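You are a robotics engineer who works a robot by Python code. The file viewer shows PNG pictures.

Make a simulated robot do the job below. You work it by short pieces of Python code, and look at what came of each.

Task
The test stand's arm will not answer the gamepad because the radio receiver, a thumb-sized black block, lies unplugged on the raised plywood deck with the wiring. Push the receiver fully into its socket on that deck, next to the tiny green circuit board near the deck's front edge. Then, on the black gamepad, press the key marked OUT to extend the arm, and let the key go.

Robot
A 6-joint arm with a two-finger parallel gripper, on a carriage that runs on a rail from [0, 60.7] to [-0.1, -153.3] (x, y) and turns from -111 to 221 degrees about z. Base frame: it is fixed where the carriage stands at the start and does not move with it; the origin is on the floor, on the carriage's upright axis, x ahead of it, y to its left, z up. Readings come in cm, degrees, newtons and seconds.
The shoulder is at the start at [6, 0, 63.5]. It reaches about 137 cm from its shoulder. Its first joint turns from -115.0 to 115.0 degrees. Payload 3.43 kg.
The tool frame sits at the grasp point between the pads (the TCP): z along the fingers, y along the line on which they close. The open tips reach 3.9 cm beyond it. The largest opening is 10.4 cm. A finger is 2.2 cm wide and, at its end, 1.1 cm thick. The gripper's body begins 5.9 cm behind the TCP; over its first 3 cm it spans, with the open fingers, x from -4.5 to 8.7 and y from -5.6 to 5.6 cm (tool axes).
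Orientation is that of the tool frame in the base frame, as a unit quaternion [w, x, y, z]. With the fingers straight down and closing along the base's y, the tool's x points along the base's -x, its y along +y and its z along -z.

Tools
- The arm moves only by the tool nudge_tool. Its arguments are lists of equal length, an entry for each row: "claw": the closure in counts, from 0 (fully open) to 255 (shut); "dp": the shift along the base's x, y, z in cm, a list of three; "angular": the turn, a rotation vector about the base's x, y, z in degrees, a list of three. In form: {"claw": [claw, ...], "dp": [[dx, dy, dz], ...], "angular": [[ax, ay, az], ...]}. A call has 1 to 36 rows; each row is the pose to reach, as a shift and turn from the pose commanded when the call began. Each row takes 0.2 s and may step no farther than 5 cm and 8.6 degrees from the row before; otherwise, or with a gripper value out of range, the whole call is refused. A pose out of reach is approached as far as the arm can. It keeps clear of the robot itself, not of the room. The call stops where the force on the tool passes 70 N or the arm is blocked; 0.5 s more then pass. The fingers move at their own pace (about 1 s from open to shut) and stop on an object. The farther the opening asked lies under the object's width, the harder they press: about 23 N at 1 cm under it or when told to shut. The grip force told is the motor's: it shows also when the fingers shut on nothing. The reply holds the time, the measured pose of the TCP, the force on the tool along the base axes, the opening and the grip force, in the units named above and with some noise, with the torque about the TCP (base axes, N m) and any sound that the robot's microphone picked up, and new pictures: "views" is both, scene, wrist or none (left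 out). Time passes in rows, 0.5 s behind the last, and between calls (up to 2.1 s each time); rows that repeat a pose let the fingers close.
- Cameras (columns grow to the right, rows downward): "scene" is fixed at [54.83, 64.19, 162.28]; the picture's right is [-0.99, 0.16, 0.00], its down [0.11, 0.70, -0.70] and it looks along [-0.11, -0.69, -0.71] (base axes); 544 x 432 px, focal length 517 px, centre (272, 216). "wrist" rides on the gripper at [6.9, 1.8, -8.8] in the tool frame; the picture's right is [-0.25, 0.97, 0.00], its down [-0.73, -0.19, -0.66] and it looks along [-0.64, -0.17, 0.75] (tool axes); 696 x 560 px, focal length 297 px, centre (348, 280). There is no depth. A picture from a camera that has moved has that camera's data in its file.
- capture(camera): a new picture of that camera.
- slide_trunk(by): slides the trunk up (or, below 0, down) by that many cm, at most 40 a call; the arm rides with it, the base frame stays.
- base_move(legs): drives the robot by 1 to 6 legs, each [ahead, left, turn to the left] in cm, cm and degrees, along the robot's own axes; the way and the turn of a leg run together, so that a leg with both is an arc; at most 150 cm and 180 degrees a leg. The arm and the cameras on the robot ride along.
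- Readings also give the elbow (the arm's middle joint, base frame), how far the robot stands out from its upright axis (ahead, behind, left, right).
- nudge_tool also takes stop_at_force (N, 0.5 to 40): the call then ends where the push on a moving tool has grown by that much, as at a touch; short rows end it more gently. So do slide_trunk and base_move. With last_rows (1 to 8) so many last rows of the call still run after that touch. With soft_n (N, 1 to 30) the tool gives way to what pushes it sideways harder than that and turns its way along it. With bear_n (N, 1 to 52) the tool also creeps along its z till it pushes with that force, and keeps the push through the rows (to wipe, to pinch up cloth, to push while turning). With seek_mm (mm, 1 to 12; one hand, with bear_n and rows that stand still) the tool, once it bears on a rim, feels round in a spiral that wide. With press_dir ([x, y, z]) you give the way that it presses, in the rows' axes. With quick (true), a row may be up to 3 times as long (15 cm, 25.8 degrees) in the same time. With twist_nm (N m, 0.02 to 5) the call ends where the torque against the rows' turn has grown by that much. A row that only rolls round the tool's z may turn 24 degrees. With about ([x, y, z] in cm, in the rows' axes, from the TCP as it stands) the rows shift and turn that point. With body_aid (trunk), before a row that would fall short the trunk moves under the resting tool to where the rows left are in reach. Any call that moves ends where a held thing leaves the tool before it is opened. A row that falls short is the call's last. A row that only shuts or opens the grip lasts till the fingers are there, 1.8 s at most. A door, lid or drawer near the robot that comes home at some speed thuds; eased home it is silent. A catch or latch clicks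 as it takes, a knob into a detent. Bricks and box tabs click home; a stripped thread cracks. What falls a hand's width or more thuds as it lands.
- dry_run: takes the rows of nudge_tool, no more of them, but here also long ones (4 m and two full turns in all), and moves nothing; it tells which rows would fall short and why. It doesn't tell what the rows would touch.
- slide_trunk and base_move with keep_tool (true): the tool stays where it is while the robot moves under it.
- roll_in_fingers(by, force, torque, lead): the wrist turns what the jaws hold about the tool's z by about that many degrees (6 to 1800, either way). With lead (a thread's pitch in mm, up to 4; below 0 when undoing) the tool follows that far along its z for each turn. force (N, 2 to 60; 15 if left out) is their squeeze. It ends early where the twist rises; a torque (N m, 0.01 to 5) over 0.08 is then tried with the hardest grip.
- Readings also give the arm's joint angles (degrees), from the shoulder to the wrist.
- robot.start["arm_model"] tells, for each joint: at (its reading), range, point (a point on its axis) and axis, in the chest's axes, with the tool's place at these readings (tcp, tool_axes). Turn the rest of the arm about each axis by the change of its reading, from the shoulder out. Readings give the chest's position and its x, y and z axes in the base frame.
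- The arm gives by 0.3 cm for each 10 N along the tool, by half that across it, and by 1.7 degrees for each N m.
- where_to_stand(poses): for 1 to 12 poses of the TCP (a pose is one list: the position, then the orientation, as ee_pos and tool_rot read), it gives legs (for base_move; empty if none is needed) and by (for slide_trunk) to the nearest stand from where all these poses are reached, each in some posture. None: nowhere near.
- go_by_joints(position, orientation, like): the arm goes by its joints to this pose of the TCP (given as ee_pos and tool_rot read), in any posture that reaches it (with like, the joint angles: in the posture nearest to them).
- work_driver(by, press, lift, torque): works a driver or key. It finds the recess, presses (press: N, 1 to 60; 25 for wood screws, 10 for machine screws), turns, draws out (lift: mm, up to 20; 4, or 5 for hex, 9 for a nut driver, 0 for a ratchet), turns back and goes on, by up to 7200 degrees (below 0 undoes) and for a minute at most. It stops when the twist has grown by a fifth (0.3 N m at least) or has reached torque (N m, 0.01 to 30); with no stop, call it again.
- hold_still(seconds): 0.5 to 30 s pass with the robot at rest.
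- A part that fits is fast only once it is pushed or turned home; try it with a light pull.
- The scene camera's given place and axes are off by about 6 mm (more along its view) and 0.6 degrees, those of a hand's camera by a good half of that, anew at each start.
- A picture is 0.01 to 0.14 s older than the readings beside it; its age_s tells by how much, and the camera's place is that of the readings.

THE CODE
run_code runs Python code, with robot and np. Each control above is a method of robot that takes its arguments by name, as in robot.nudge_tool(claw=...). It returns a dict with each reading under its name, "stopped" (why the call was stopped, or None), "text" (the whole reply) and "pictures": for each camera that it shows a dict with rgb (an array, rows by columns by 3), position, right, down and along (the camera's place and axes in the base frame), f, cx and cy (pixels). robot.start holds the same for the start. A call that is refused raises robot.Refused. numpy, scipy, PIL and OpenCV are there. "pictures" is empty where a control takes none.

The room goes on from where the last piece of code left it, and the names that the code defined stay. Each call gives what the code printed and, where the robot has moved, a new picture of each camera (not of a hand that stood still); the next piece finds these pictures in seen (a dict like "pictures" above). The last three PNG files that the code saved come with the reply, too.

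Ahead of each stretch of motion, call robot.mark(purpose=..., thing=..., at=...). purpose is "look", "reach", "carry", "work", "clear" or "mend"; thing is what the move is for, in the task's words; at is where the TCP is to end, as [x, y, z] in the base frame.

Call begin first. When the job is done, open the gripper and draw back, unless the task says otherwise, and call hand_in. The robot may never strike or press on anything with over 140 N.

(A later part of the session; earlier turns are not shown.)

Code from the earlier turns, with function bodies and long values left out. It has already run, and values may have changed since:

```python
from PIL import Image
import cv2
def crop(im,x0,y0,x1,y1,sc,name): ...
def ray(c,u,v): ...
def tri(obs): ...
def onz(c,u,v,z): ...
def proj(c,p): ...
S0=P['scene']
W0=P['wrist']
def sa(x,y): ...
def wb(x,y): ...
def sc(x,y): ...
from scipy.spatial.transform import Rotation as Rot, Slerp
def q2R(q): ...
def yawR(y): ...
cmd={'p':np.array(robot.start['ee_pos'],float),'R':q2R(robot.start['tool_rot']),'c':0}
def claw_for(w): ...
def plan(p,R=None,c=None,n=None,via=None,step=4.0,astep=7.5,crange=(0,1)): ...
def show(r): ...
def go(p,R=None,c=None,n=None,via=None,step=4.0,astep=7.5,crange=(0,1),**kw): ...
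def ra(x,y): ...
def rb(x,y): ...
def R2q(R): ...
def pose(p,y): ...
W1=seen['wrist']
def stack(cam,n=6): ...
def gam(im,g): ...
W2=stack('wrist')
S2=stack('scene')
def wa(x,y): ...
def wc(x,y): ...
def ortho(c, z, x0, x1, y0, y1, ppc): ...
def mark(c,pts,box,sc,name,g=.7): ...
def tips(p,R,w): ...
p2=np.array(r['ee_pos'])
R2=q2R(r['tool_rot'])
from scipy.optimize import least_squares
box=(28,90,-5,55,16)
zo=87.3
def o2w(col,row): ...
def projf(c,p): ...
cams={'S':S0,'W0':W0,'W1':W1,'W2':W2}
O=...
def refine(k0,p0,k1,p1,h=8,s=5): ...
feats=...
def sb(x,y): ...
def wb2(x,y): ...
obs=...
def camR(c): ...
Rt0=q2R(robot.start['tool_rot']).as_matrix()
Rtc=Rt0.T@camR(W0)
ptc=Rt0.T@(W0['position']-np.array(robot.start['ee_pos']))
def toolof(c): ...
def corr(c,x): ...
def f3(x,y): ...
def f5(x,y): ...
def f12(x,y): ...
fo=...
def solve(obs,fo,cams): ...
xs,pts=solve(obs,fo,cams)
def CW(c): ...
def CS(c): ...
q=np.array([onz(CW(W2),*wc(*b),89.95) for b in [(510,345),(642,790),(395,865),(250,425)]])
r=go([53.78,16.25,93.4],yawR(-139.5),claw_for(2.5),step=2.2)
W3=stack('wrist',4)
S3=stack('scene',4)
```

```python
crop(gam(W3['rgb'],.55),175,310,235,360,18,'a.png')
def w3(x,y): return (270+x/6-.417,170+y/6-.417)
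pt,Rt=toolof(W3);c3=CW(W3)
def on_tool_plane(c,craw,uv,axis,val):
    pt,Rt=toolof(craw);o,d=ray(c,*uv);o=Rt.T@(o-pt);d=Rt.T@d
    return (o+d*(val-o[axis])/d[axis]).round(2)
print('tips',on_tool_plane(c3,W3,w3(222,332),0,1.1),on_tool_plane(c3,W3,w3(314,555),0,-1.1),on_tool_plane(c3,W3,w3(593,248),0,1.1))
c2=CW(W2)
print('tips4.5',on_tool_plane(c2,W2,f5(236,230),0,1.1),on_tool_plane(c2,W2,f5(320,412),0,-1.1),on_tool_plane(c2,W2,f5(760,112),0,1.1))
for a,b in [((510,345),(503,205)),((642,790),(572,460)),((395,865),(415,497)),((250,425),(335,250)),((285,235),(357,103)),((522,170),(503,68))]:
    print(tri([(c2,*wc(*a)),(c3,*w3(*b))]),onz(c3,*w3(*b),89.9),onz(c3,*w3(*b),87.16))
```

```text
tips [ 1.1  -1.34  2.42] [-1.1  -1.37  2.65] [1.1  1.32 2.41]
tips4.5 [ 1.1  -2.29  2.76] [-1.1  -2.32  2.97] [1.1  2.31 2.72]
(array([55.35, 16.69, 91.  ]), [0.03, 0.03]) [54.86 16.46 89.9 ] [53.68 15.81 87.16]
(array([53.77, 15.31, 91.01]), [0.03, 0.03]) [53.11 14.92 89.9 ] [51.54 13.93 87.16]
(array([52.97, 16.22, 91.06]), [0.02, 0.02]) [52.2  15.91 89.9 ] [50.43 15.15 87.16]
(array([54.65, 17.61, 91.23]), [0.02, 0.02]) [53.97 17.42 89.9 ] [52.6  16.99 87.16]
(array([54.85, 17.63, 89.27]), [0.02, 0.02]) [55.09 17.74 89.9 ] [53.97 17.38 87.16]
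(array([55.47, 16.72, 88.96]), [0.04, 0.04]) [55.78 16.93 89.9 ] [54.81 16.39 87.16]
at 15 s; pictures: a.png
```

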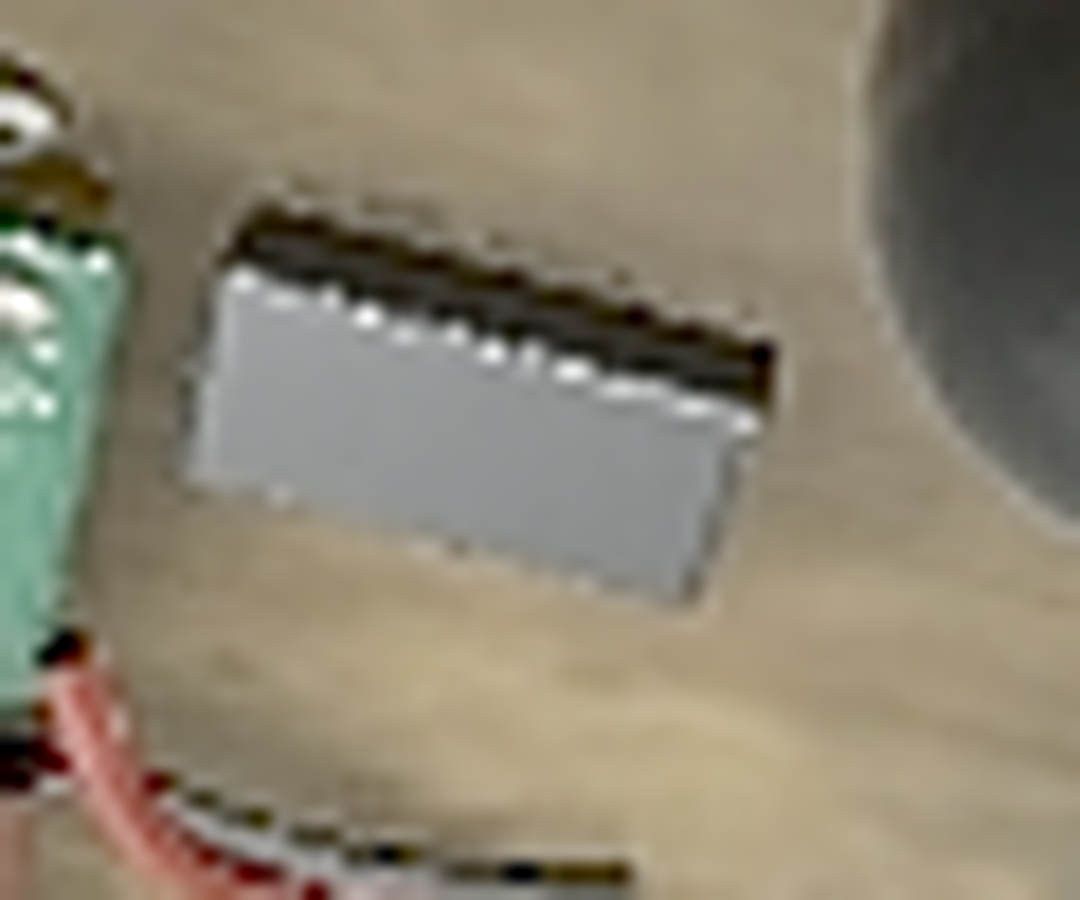

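```python
L=[robot.capture(camera='wrist')['pictures']['wrist'] for i in range(6)]
for c in L+[W3]: print(c['position'],c['along'],c['right'])
cams['W3']=W3
oa=cv2.cvtColor(ortho(CW(W2),87.16,*box),cv2.COLOR_RGB2GRAY);ob=cv2.cvtColor(ortho(CW(W3),87.16,*box),cv2.COLOR_RGB2GRAY)
im=np.dstack([oa,ob,ob])[330:960,280:920]
Image.fromarray(cv2.resize(gam(im,.8),None,fx=1.7,fy=1.7,interpolation=cv2.INTER_CUBIC)).save('a.png')
```

```text
[ 60.12  19.36 102.14] [-0.5903 -0.2879 -0.754 ] [ 4.386e-01 -8.987e-01 -2.000e-04]
[ 60.12  19.36 102.14] [-0.5903 -0.2879 -0.754 ] [ 4.386e-01 -8.987e-01 -2.000e-04]
[ 60.12  19.36 102.14] [-0.5903 -0.2879 -0.754 ] [ 4.386e-01 -8.987e-01 -2.000e-04]
[ 60.12  19.36 102.14] [-0.5903 -0.2879 -0.754 ] [ 4.386e-01 -8.987e-01 -2.000e-04]
[ 60.12  19.36 102.14] [-0.5903 -0.2879 -0.754 ] [ 4.386e-01 -8.987e-01 -2.000e-04]
[ 60.12  19.36 102.14] [-0.5903 -0.2879 -0.754 ] [ 4.386e-01 -8.987e-01 -2.000e-04]
[ 60.12  19.36 102.14] [-0.5903 -0.2879 -0.754 ] [ 4.386e-01 -8.987e-01 -2.000e-04]
at 15 s; pictures: a.png
```

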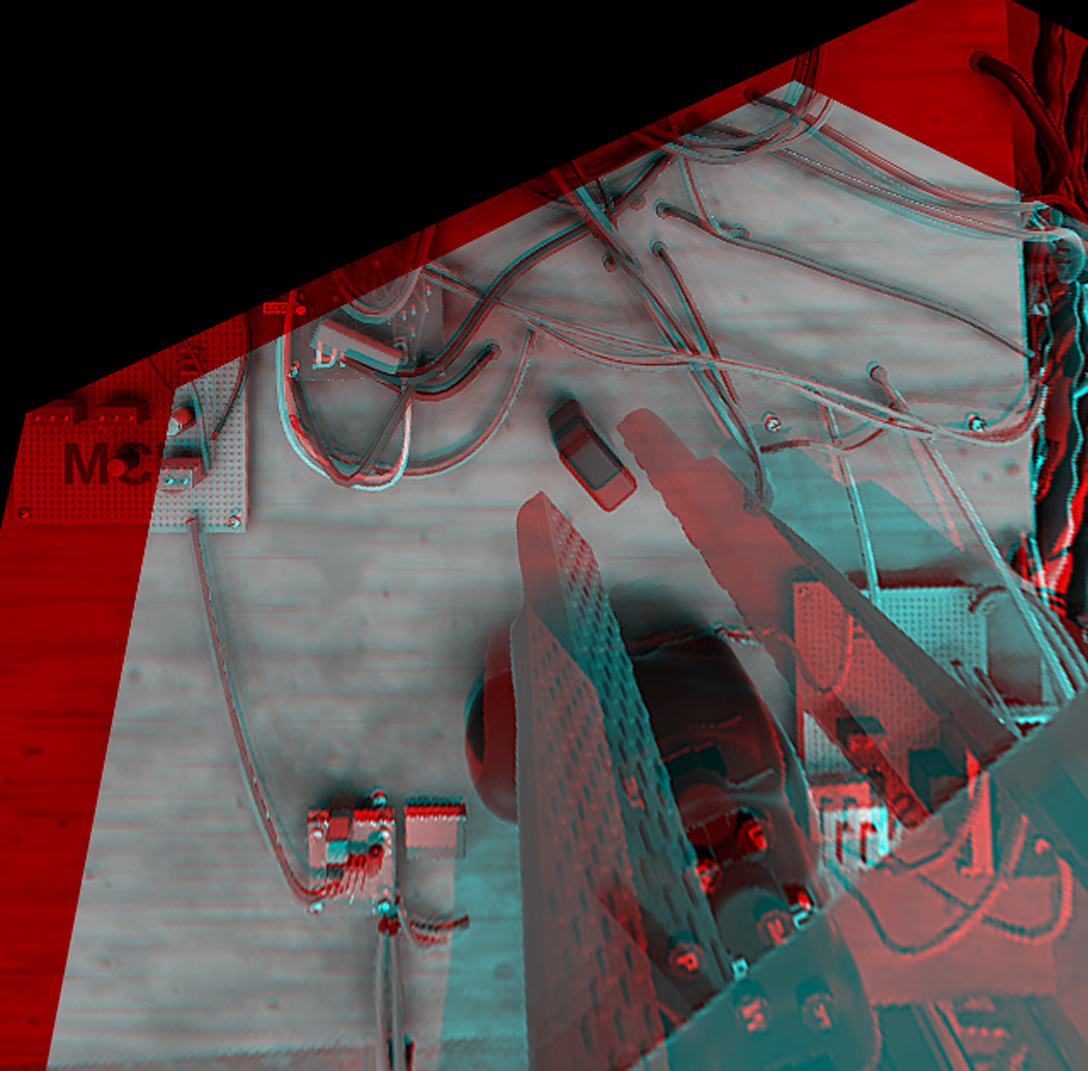

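```python
O['W2']=cv2.GaussianBlur(cv2.cvtColor(ortho(W2,zo,*box),cv2.COLOR_RGB2GRAY).astype(np.float32),(0,0),.8)
O['W3']=cv2.GaussianBlur(cv2.cvtColor(ortho(W3,zo,*box),cv2.COLOR_RGB2GRAY).astype(np.float32),(0,0),.8)
add=[('mcuscrew',0,(419,633)),('holeblack',1,(568,537)),('holebrown',1,(670,455)),('holebrown2',1,(723,389)),('j2screw',0,(753,684)),
('holepurple',1,(667,478)),('holeo',1,(638,487)),('holegrey',1,(795,551)),('scr1',0,(733,580)),('scr2',0,(852,581)),('knot1',1,(297,773)),('knot2',1,(506,677)),('scr3',0,(500,802)),('drvs',0,(454,546))]
obs2=[(n,d,dict(o)) for n,d,o in obs]
for n,d,p in add:
    q,m=refine('W2',p,'W3',p,h=6,s=5);print(n,np.round(np.array(q)-p,1),round(float(m),2))
    if m<.7: continue
    ex=[o for nn,dd,o in obs2 if nn==n]
    if ex: ex[0]['W3']=projf(W3,o2w(*q))
    else: obs2.append((n,d,{'W2':projf(W2,o2w(*p)),'W3':projf(W3,o2w(*q))}))
def w3b(x,y): return (175+x/18-.47,310+y/18-.47)
for nn,dd,o in obs2:
    if nn=='slab1':o['W3']=w3b(222,262)
    if nn=='slab2':o['W3']=w3b(185,478)
obs2=[o for o in obs2 if o[0] not in('r1','r2','r3','r4')]
fo2=fo+[('W3','W3',(1.1,-1.27),'g',w3(222,332)),('W3','W3',(-1.1,-1.27),'g',w3(314,555)),('W3','W3',(1.1,1.27),'g',w3(593,248))]
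def solve2(obs,fo,cams):
    X0=np.array([tri([(cams[k],*p) for k,p in o.items()])[0] for n,d,o in obs])
    wk=[k for k in cams if k[0]=='W'];m=16+6*len(wk)
    def cc_(x):
        cc={k:corr(c,x[:6] if k[0]=='S' else x[6:12]) for k,c in cams.items()};cp=dict(cc)
        for i,k in enumerate(wk): cp[k]=corr(cc[k],x[16+6*i:22+6*i])
        return cc,cp
    def res(x):
        cc,cp=cc_(x)
        X=x[m:].reshape(-1,3);out=[x[:3]/.6,x[3:6]/.6,x[6:9]/.3,x[9:12]/.35,x[16:m]/np.tile([.05]*3+[.15]*3,len(wk)),[(x[15]-1.1)/.08]]
        for (n,d,o),p in zip(obs,X):
            for k,uv in o.items(): out.append((projf(cp[k],p)-uv)/(.4 if k=='S' else .5))
            if d: out.append([(p[2]-x[12])/.05])
        for k,kt,xy,t,uv in fo:
            pt,Rt=toolof(cams[kt]);p=pt+Rt@np.array([np.sign(xy[0])*x[15],xy[1],{'o':3.9,'h':x[13],'g':x[14]}[t]])
            out.append((projf(cc[k],p)-uv)/(.8 if k=='S' else 1.2))
        return np.concatenate(out)
    s=least_squares(res,np.r_[np.zeros(12),87.3,2.8,2.4,1.1,np.zeros(m-16),X0.ravel()],loss='soft_l1')
    cov=np.linalg.inv(s.jac.T@s.jac);np.set_printoptions(suppress=True)
    print('params',s.x[:16].round(2),'\nsd',np.sqrt(np.diag(cov))[:16].round(2),'rms',np.sqrt(np.mean(s.fun**2)));print(s.x[16:m].reshape(-1,6).round(2))
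    return s.x,{n:p.round(2) for (n,d,o),p in zip(obs,s.x[m:].reshape(-1,3))},cc_(s.x)[1]
xs,pts,cp=solve2(obs2,fo2,cams)
for k in ['slab1','slab2','b1','b2','scr3','spot','kOUT','kIN','kRL']:print(k,pts.get(k))
for a,b in [((400,200),(430,82)),((385,375),(420,222)),((520,828),(492,482))]:
    print(tri([(cp['W2'],*wc(*a)),(cp['W3'],*w3(*b))]))
for s_,a,b in [((205,372),(510,345),(503,205)),((388,198),(642,790),(572,460)),((485,275),(395,865),(415,497)),((312,440),(250,425),(335,250)),((320,620),(285,235),(357,103)),((228,545),(522,170),(503,68))]:
    print(tri([(cp['S'],*ra(*s_)),(cp['W2'],*wc(*a))]),tri([(cp['S'],*ra(*s_)),(cp['W3'],*w3(*b))]))
```

```text
mcuscrew [-1.8  4.1] 0.94
holeblack [0.7 1.6] 0.96
holebrown [1.2 1.3] 0.96
holebrown2 [-5.3 -5.3] -0.06
j2screw [-2.2 -4.1] 0.29
holepurple [1.4 1.6] 0.94
holeo [0.8 1.4] 0.96
holegrey [2.3 1.8] 0.92
scr1 [1.9 2.1] 0.92
scr2 [3.2 3.1] 0.59
knot1 [-5.4 -5.4] 0.0
knot2 [0.6 2.6] 0.97
scr3 [0.7 3.6] 0.93
drvs [-2.3  3.2] 0.86
params [ 0.74  0.26 -0.25  0.33  0.12  0.16  0.07  0.    0.13  0.62  0.16 -0.39
 87.16  2.83  2.49  1.04] 
sd [0.34 0.37 0.41 0.25 0.25 0.2  0.07 0.06 0.07 0.21 0.24 0.16 0.17 0.08
 0.08 0.02] rms 0.3997075293835639
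[[-0.01 -0.01 -0.    0.12 -0.05 -0.02]
 [ 0.   -0.01 -0.    0.07  0.03  0.06]
 [ 0.01  0.03 -0.   -0.06  0.06 -0.03]
 [ 0.01 -0.12 -0.03  0.09  0.03  0.  ]]
slab1 [39.8  22.56 87.35]
slab2 [38.41 22.52 87.42]
b1 [39.58 23.32 87.61]
b2 [36.96 23.3  87.58]
scr3 [39.87 23.56 87.03]
spot [50.38 16.59 87.16]
kOUT [37.77  9.59 91.56]
kIN [37.68 11.53 91.54]
kRL [40.23 10.87 91.57]
(array([54.63, 16.97, 87.38]), [0.01, 0.01])
(array([54.61, 16.97, 89.9 ]), [0.01, 0.01])
(array([53.  , 15.56, 90.25]), [0.01, 0.01])
(array([54.92, 16.46, 89.78]), [0.03, 0.03]) (array([54.91, 16.43, 89.74]), [0.03, 0.03])
(array([53.23, 14.99, 89.77]), [0.01, 0.01]) (array([53.21, 14.96, 89.78]), [0.03, 0.03])
(array([52.5 , 16.02, 90.03]), [0.03, 0.03]) (array([52.5 , 16.04, 90.08]), [0.04, 0.04])
(array([54.13, 17.42, 90.02]), [0.06, 0.06]) (array([54.12, 17.42, 90.  ]), [0.06, 0.06])
(array([54.21, 17.44, 87.42]), [0.02, 0.02]) (array([54.2 , 17.44, 87.42]), [0.01, 0.01])
(array([54.92, 16.43, 87.14]), [0.04, 0.04]) (array([54.9, 16.4, 87.1]), [0.03, 0.03])
at 15 s; pictures: none, as the robot has not moved
```

```python
for z in (87.3,87.4,87.5):
    print(z,[onz(cp['W3'],*w3b(*p),z).tolist() for p in [(222,262),(762,412),(697,607),(185,478)]])
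print([onz(cp['W3'],*w3b(*p),87.16).tolist() for p in [(250,200),(778,340)]])
print([onz(cp['S'],*rb(*p),87.4).tolist() for p in [(232,235),(368,210),(412,385),(280,405)]])
Sx=stack('scene',12)
im=cv2.resize(gam(Sx['rgb'],.7)[330:372,305:350],None,fx=22,fy=22,interpolation=cv2.INTER_NEAREST);Image.fromarray(im).save('a.png')
crop(gam(S0['rgb'],.7),235,225,345,305,9,'b.png')
crop(gam(W2['rgb'],.7),335,240,445,370,8,'c.png')
```

```text
87.3 [[39.77, 22.59, 87.3], [39.79, 20.4, 87.3], [38.3, 20.41, 87.3], [38.23, 22.55, 87.3]]
87.4 [[39.91, 22.56, 87.4], [39.93, 20.4, 87.4], [38.45, 20.4, 87.4], [38.38, 22.52, 87.4]]
87.5 [[40.05, 22.54, 87.5], [40.07, 20.39, 87.5], [38.6, 20.4, 87.5], [38.53, 22.5, 87.5]]
[[40.03, 22.56, 87.16], [40.11, 20.44, 87.16]]
[[39.83, 20.51, 87.4], [38.37, 20.46, 87.4], [38.4, 22.52, 87.4], [39.78, 22.52, 87.4]]
at 15 s; pictures: a.png, b.png, c.png
```

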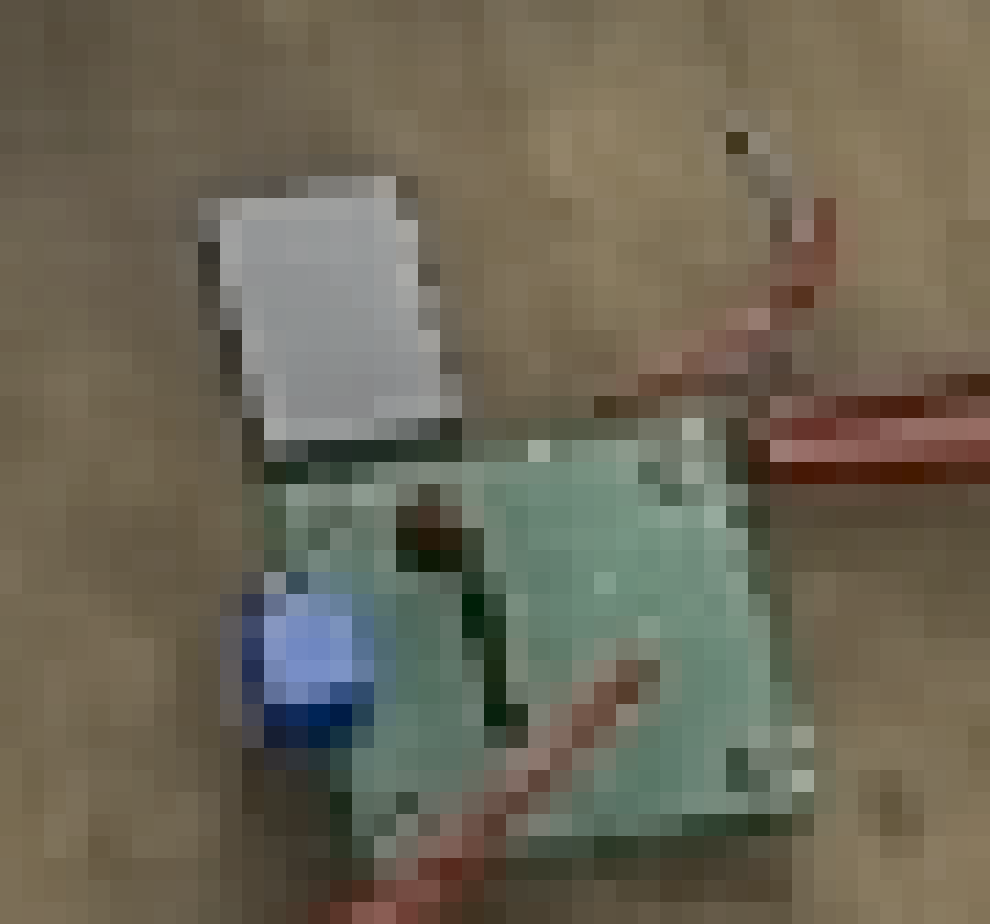

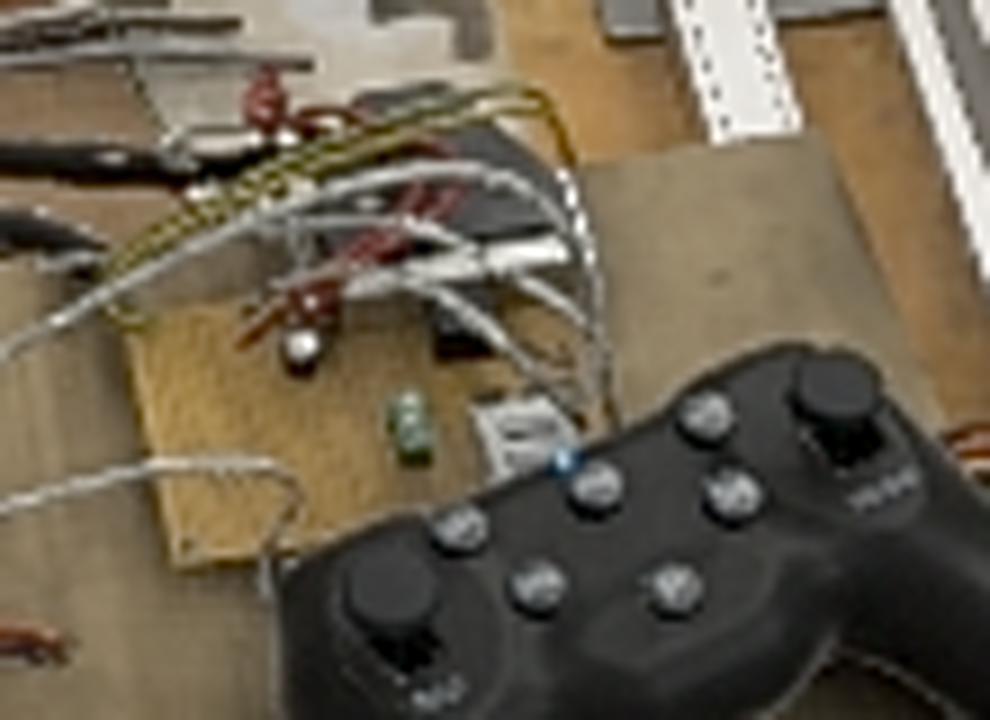

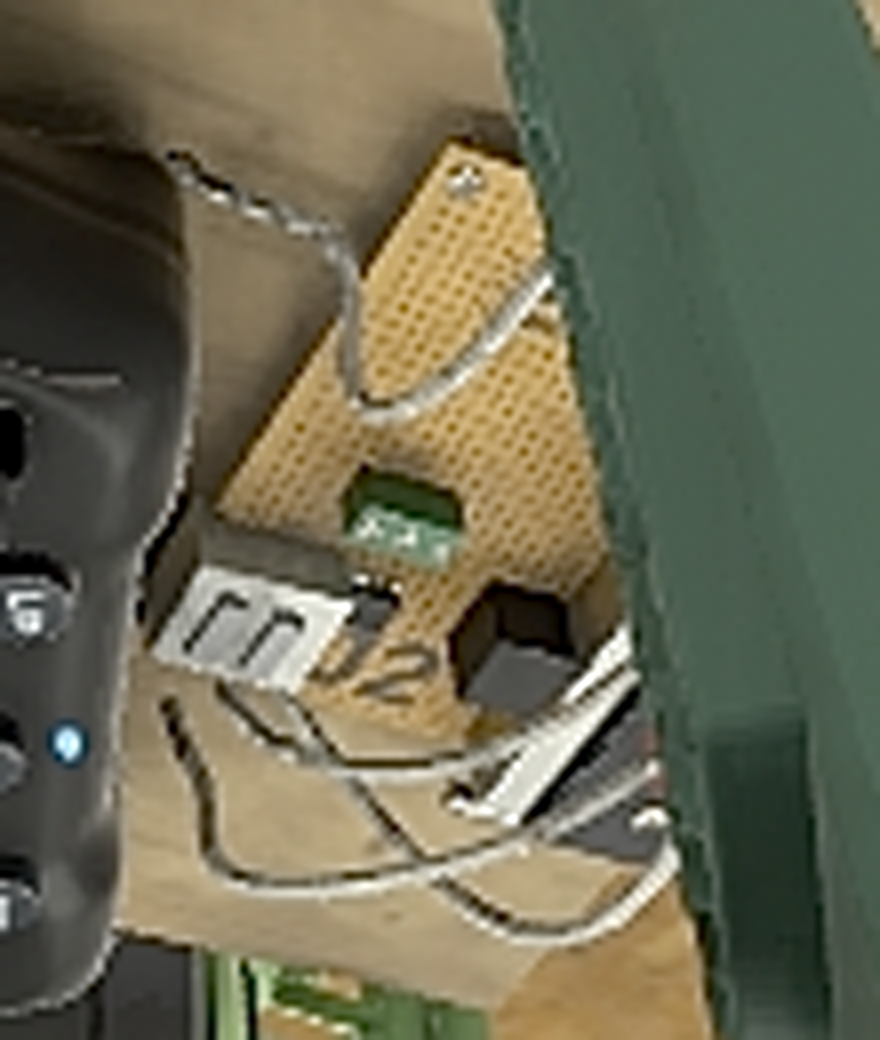

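```python
def truetool(ccorr):
    # tool pose implied by a fully corrected wrist camera
    Rc=Rot.from_rotvec(xs[9:12],degrees=True).as_matrix();R0=camR(ccorr)@Rc.T
    p0=ccorr['position']-R0@xs[6:9];R=R0@Rtc.T
    return p0-R@ptc,R
pt,Rt=truetool(cp['W3']);print(pt)
rc=np.array([53.69,16.22,89.9]);d=rc-pt;print('offset',d,Rt.T@d)
tgt=cmd['p']+[d[0],d[1],d[2]+1.17];print(tgt)
robot.mark(purpose="reach",thing="radio receiver",at=tgt.round(2).tolist())
r=go(tgt,yawR(-139.3),step=0.9,stop_at_force=6)
if not r['stopped']:
    r=robot.nudge_tool(claw=[255],dp=[[0,0,0]],angular=[[0,0,0]]);cmd['c']=255;print(r['text'])
W4=stack('wrist',3)
crop(gam(W4['rgb'],.6),280,170,420,310,7,'a.png')
```

```text
[53.75383559 16.35089046 93.36330236]
offset [-0.06383559 -0.13089046 -3.46330236] [-0.13648182  0.06394067  3.46291448]
[53.71616441 16.11910954 91.10669764]
time_s: 16.5
ee_pos: [53.9, 16.14, 91.15]
tool_rot: [-0.001, 0.938, 0.347, 0.001]
force: [1.3, -0.6, -0.1]
moment: [-0.02, 0.02, 0.01]
grip_width: 2.51
grasp_force: 0.0
joint angles: [6.3, 9.4, 0.0, 124.2, 0.1, 46.4, 161.2]
elbow: [19.95, 2.32, 140.71]
joints allow a turn about the tool's z of: [10.0, -330.0]
trunk travel left (down, up): [-35.0, 64.0]
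robot x, y, heading: [-0.21, -6.08, 28.4]
stands out: [67.7, 92.6, 85.6, 156.0]
chest position: [0.01, -6.31, 73.42]
chest axes: [[0.8801, 0.4747, 0.0], [-0.4747, 0.8801, 0.0], [0.0, 0.0, 1.0]]
time_s: 17.3
ee_pos: [53.77, 16.01, 91.04]
tool_rot: [-0.001, 0.938, 0.347, 0.001]
force: [0.3, 0.5, -0.3]
mean force: [0.03, -0.09, 0.07]
moment: [0.01, 0.01, 0.02]
grip_width: 1.41
grasp_force: 22.8
joint angles: [6.4, 9.3, 0.0, 124.3, 0.1, 46.3, 161.1]
elbow: [19.84, 2.69, 140.97]
joints allow a turn about the tool's z of: [10.0, -330.0]
trunk travel left (down, up): [-35.0, 64.0]
robot x, y, heading: [-0.21, -6.08, 28.4]
stands out: [67.7, 92.6, 85.6, 156.0]
chest position: [0.01, -6.31, 73.42]
chest axes: [[0.8801, 0.4747, 0.0], [-0.4747, 0.8801, 0.0], [0.0, 0.0, 1.0]]
at 17 s; pictures: scene, wrist, a.png
```

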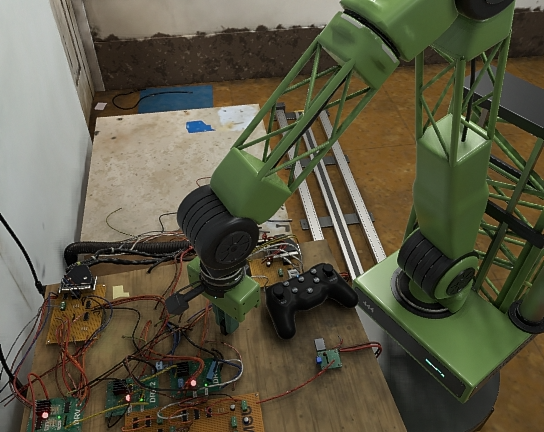

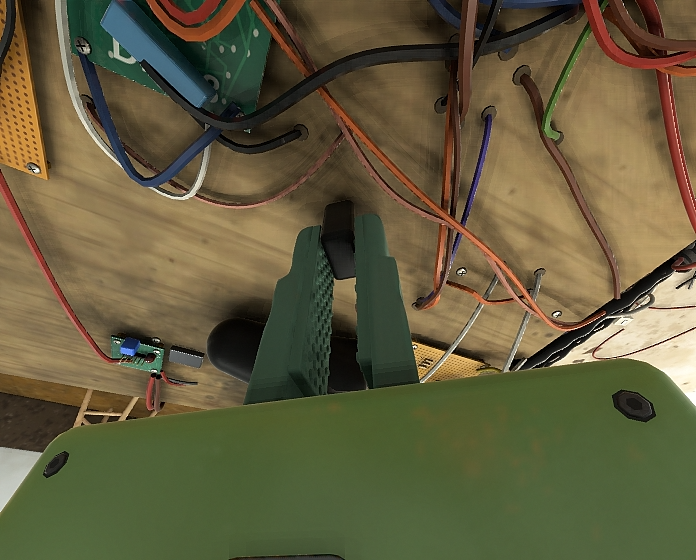

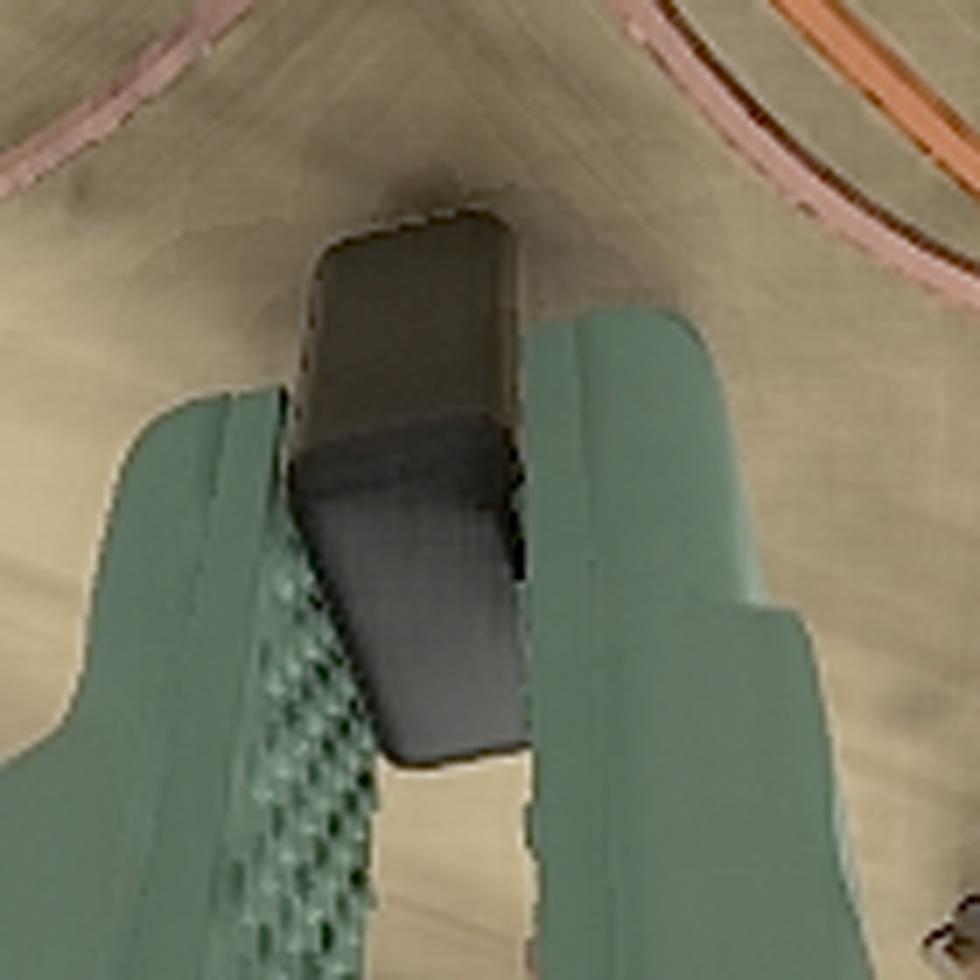

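```python
tgt=[39.25,21.47,94.3]
rows,_=plan(tgt,yawR(-90),via=[[53.7,16.2,101],[41.5,22,101]],step=3)
dr=robot.dry_run(**rows)['text'];print(dr)
if 'every row' in dr:
    robot.mark(purpose="carry",thing="radio receiver",at=tgt)
    r=go(tgt,yawR(-90),via=[[53.7,16.2,101],[41.5,22,101]],step=3)
    W5=stack('wrist',4);S5=stack('scene',4)
    crop(gam(W5['rgb'],.65),270,110,420,290,6,'a.png')
    crop(gam(S5['rgb'],.65),285,300,375,385,11,'b.png')
```

```text
every row is in reach
time_s: 19.6
ee_pos: [39.35, 21.47, 94.15]
tool_rot: [0.0, 0.708, 0.707, 0.0]
force: [0.0, -0.7, -0.2]
moment: [-0.01, 0.02, 0.01]
grip_width: 1.41
grasp_force: 23.1
joint angles: [-7.8, 0.0, 0.0, 131.3, 0.1, 48.7, 126.2]
elbow: [9.0, -0.76, 142.33]
joints allow a turn about the tool's z of: [40.0, -300.0]
trunk travel left (down, up): [-35.0, 64.0]
robot x, y, heading: [-0.21, -6.08, 28.4]
stands out: [55.2, 92.6, 85.6, 156.0]
chest position: [0.01, -6.31, 73.42]
chest axes: [[0.8802, 0.4747, -0.0001], [-0.4747, 0.8802, 0.0], [0.0001, 0.0, 1.0]]
at 20 s; pictures: scene, wrist, a.png, b.png
```

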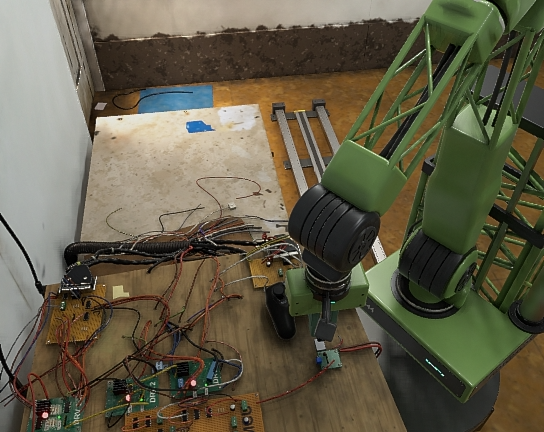

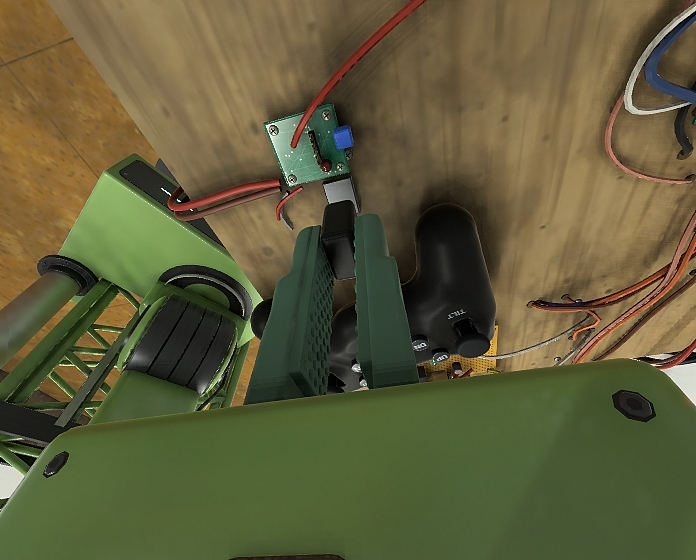

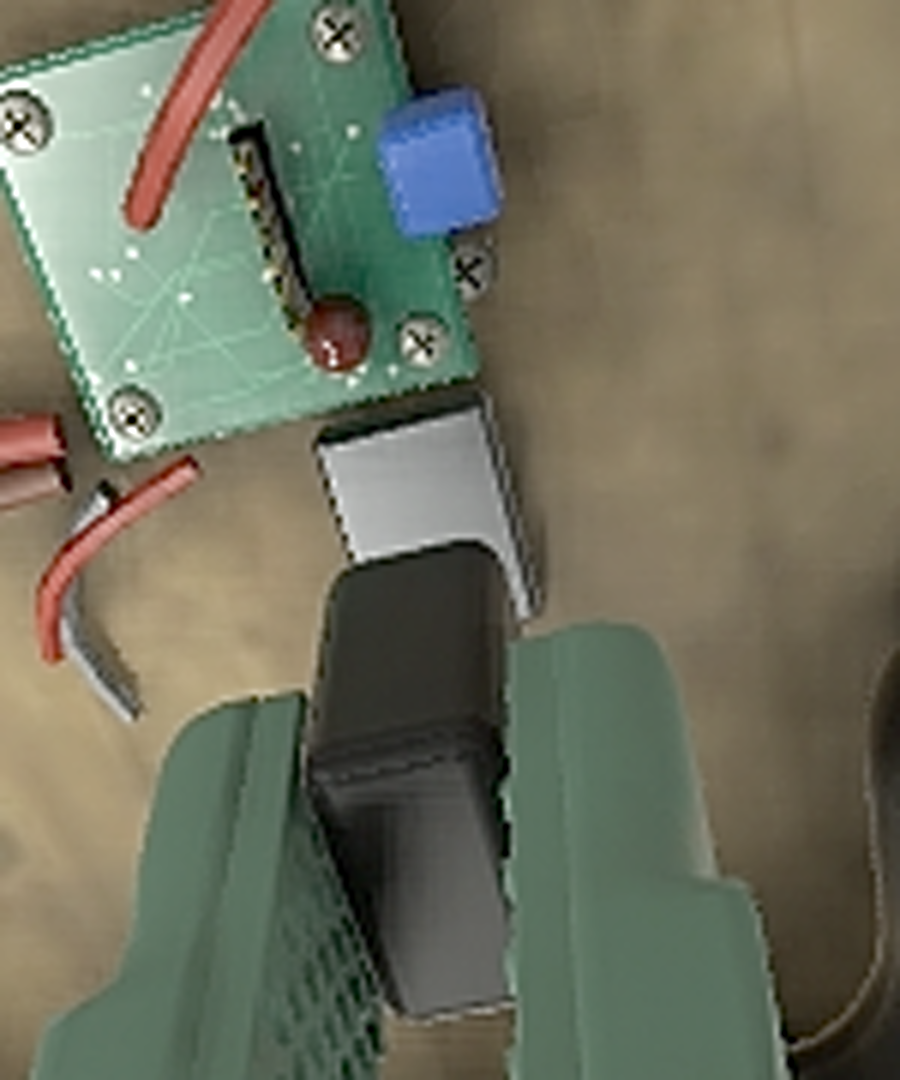

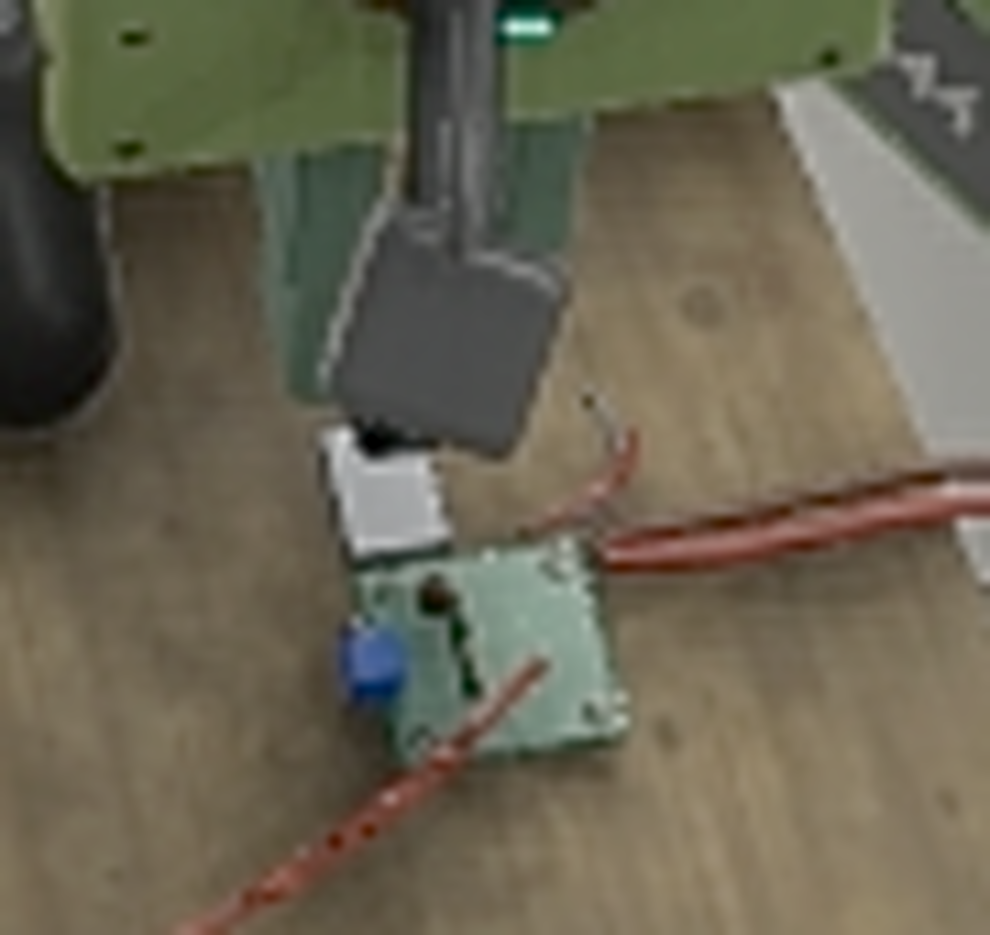

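```python
def w5(x,y): return (270+x/6-.417,110+y/6-.417)
def w4(x,y): return (280+x/7-.43,170+y/7-.43)
cams['W5']=W5
for nn,dd,o in obs2:
    for n,p in [('slab1',(484,402)),('slab2',(318,443)),('b1',(421,340)),('b2',(133,413)),('b3',(22,122)),('b4',(338,32)),('scr3',(468,270))]:
        if nn==n:o['W5']=w5(*p)
obs2.append(('slab3',0,{'W5':w5(528,622),'W3':w3b(762,412),'S':rb(232,235)}))
xs,pts,cp=solve2(obs2,fo2,cams)
for k in ['slab1','slab2','slab3','b1','b2','scr3']:print(k,pts.get(k))
pt,Rt=truetool(cp['W5']);print('true tool',pt,Rot.from_matrix(Rt@yawR(-90).as_matrix().T).as_rotvec(degrees=True),'cmd',cmd['p'])
c4=CW(W4)
for n,p,z in [('botL',(315,250),3.85),('botR',(517,203),3.85),('botmid',(420,222),3.85),('topL',(288,478),1.3),('topR',(522,430),1.3),('topmid',(405,455),1.3),('farmid',(460,762),1.2),('farL',(385,775),1.2)]:
    print(n,on_tool_plane(c4,W4,w4(*p),2,z))
def boxpts(c,R,sx,sy,z0_,z1_): return [np.array(c)+R@np.array([a*sx,b*sy,z]) for a in(-1,1) for b in(-1,1) for z in(z0_,z1_)]
mark(cp['W5'],boxpts(pt,Rt,1.08,.7,1.15,3.9)+[pts['slab1'],pts['slab2'],pts['slab3']],(300,165,380,290),8,'a.png',g=.55)
```

```text
params [ 0.86  0.33 -0.1   0.42 -0.01 -0.02  0.04  0.01  0.11  0.63  0.31 -0.49
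 87.24  2.8   2.49  1.04] 
sd [0.33 0.38 0.26 0.25 0.23 0.17 0.07 0.06 0.07 0.22 0.24 0.15 0.14 0.08
 0.09 0.02] rms 0.4366664467756854
[[-0.   -0.01 -0.    0.13 -0.03 -0.01]
 [ 0.   -0.01 -0.01  0.11  0.04  0.04]
 [ 0.02  0.05  0.   -0.13  0.1  -0.05]
 [ 0.02 -0.07 -0.04  0.05  0.06 -0.  ]
 [-0.   -0.06 -0.01  0.13 -0.01  0.  ]]
slab1 [39.9  22.45 87.5 ]
slab2 [38.4  22.43 87.46]
slab3 [39.81 20.29 87.4 ]
b1 [39.55 23.18 87.69]
b2 [36.97 23.17 87.67]
scr3 [40.02 23.46 87.21]
true tool [39.33351208 21.414078   94.1582622 ] [ 0.08584349  0.08170039 -0.1696651 ] cmd [39.25 21.47 94.3 ]
botL [ 1.1  -0.62  3.85]
botR [1.09 0.73 3.85]
botmid [1.12 0.09 3.85]
topL [ 0.98 -0.66  1.3 ]
topR [0.96 0.69 1.3 ]
topmid [0.96 0.02 1.3 ]
farmid [-1.19 -0.22  1.2 ]
farL [-1.18 -0.69  1.2 ]
at 20 s; pictures: a.png
```

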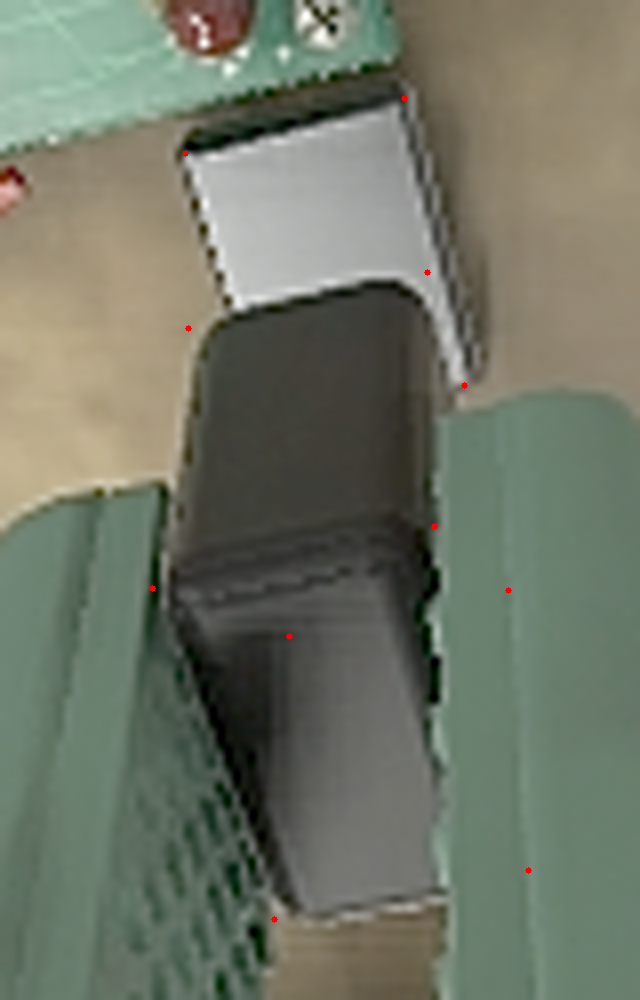

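```python
p0=cmd['p'].copy()
zs=[93.4,92.6,92.1,91.8,91.55,91.3,91.1,90.9,90.7,90.5,90.3,90.1]
dp=[[-0.22*min(1,(i+1)/2),0,z-p0[2]] for i,z in enumerate(zs)]
robot.mark(purpose="carry",thing="radio receiver into its socket",at=[39.05,21.47,90.6])
r=robot.nudge_tool(claw=[255]*len(dp),dp=dp,angular=[[0,0,0]]*len(dp),stop_at_force=5);print(r['text'])
cmd['p']=np.array(r['ee_pos']) if r['stopped'] else p0+dp[-1]
W6=stack('wrist',3)
crop(gam(W6['rgb'],.6),270,130,420,290,6,'a.png')
```

```text
time_s: 21.7
ee_pos: [39.09, 21.3, 91.53]
tool_rot: [-0.001, 0.708, 0.706, -0.001]
force: [0.6, -3.0, -0.2]
moment: [0.0, 0.04, -0.02]
grip_width: 1.41
grasp_force: 23.1
joint angles: [-7.9, 1.5, 0.0, 133.9, 0.1, 44.8, 126.4]
elbow: [10.41, 0.31, 142.39]
joints allow a turn about the tool's z of: [40.0, -300.0]
trunk travel left (down, up): [-35.0, 64.0]
robot x, y, heading: [-0.21, -6.08, 28.4]
stands out: [55.0, 92.6, 85.6, 156.0]
chest position: [0.01, -6.32, 73.41]
chest axes: [[0.8802, 0.4747, 0.0001], [-0.4747, 0.8802, 0.0001], [0.0, -0.0001, 1.0]]
heard: snap
stopped in row 7: the force on the tool changed by as much as was asked; the commanded pose now lies on the row's line, as far along as the tool got
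at 22 s; pictures: scene, wrist, a.png
```

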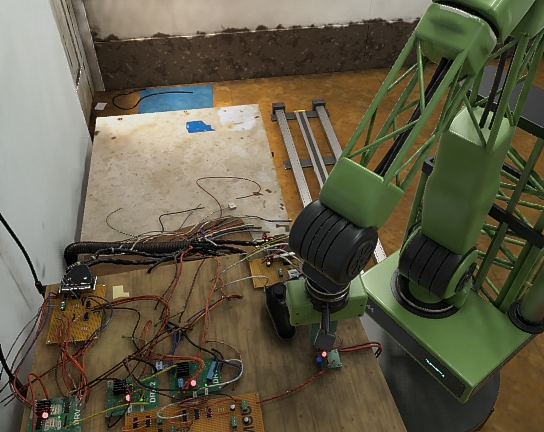

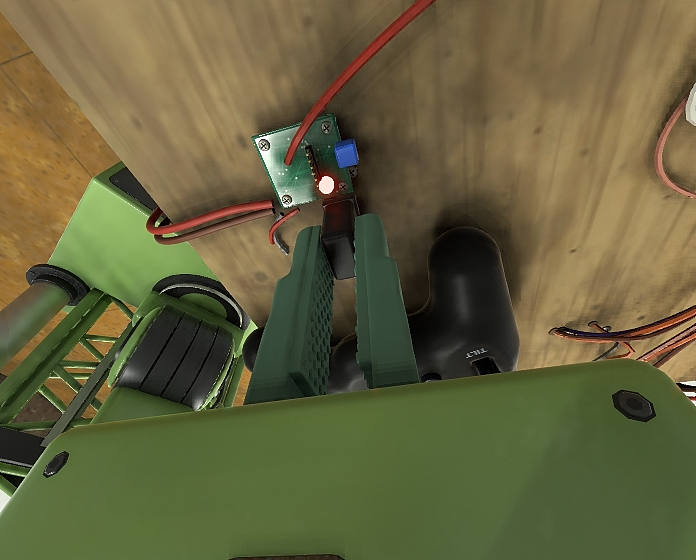

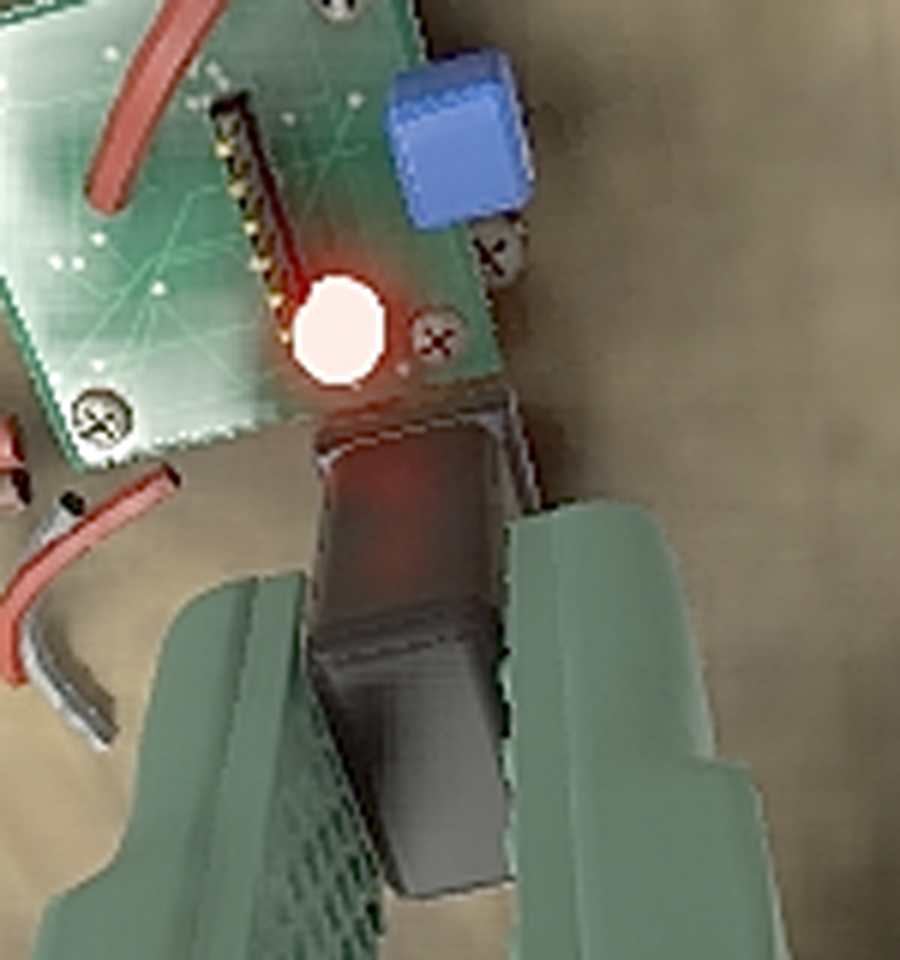

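```python
robot.mark(purpose="work",thing="radio receiver: press home and check",at=[39.09,21.3,91.4])
dz=[-.15,-.3,-.42,-.42,-.42]
r=robot.nudge_tool(claw=[255]*5,dp=[[0,0,z] for z in dz],angular=[[0,0,0]]*5,stop_at_force=18);print(r['text'])
if not r['stopped']:
    dz=[.25,.45,.52,.52,.52,.52]
    r=robot.nudge_tool(claw=[255]*6,dp=[[0,0,z] for z in dz],angular=[[0,0,0]]*6);print(r['text'])
W7=stack('wrist',3)
crop(gam(W7['rgb'],.6),270,130,420,290,6,'a.png')
```

```text
time_s: 22.9
ee_pos: [39.09, 21.3, 91.53]
tool_rot: [-0.001, 0.708, 0.706, -0.001]
force: [-0.8, -5.2, 10.1]
mean force: [-0.38, -5.03, 10.14]
moment: [-0.03, 0.03, 0.03]
grip_width: 1.41
grasp_force: 23.2
joint angles: [-7.9, 1.5, 0.0, 133.9, 0.0, 44.7, 126.4]
elbow: [10.32, 0.25, 142.42]
joints allow a turn about the tool's z of: [40.0, -300.0]
trunk travel left (down, up): [-35.0, 64.0]
robot x, y, heading: [-0.21, -6.08, 28.4]
stands out: [55.0, 92.6, 85.6, 156.0]
chest position: [0.0, -6.33, 73.43]
chest axes: [[0.8802, 0.4747, 0.0003], [-0.4747, 0.8802, 0.0002], [-0.0002, -0.0003, 1.0]]
time_s: 24.2
ee_pos: [39.09, 21.3, 91.53]
tool_rot: [0.0, 0.708, 0.706, -0.002]
force: [-0.1, -4.6, -5.7]
mean force: [-0.13, -4.59, -5.72]
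moment: [-0.02, 0.02, 0.04]
grip_width: 1.41
grasp_force: 23.3
joint angles: [-7.9, 1.5, 0.0, 133.9, 0.0, 44.8, 126.4]
elbow: [10.4, 0.39, 142.38]
joints allow a turn about the tool's z of: [40.0, -300.0]
trunk travel left (down, up): [-35.0, 64.0]
robot x, y, heading: [-0.21, -6.08, 28.4]
stands out: [55.0, 92.6, 85.6, 156.0]
chest position: [0.01, -6.32, 73.42]
chest axes: [[0.8802, 0.4747, 0.0], [-0.4747, 0.8802, 0.0001], [0.0001, -0.0001, 1.0]]
at 24 s; pictures: scene, wrist, a.png
```

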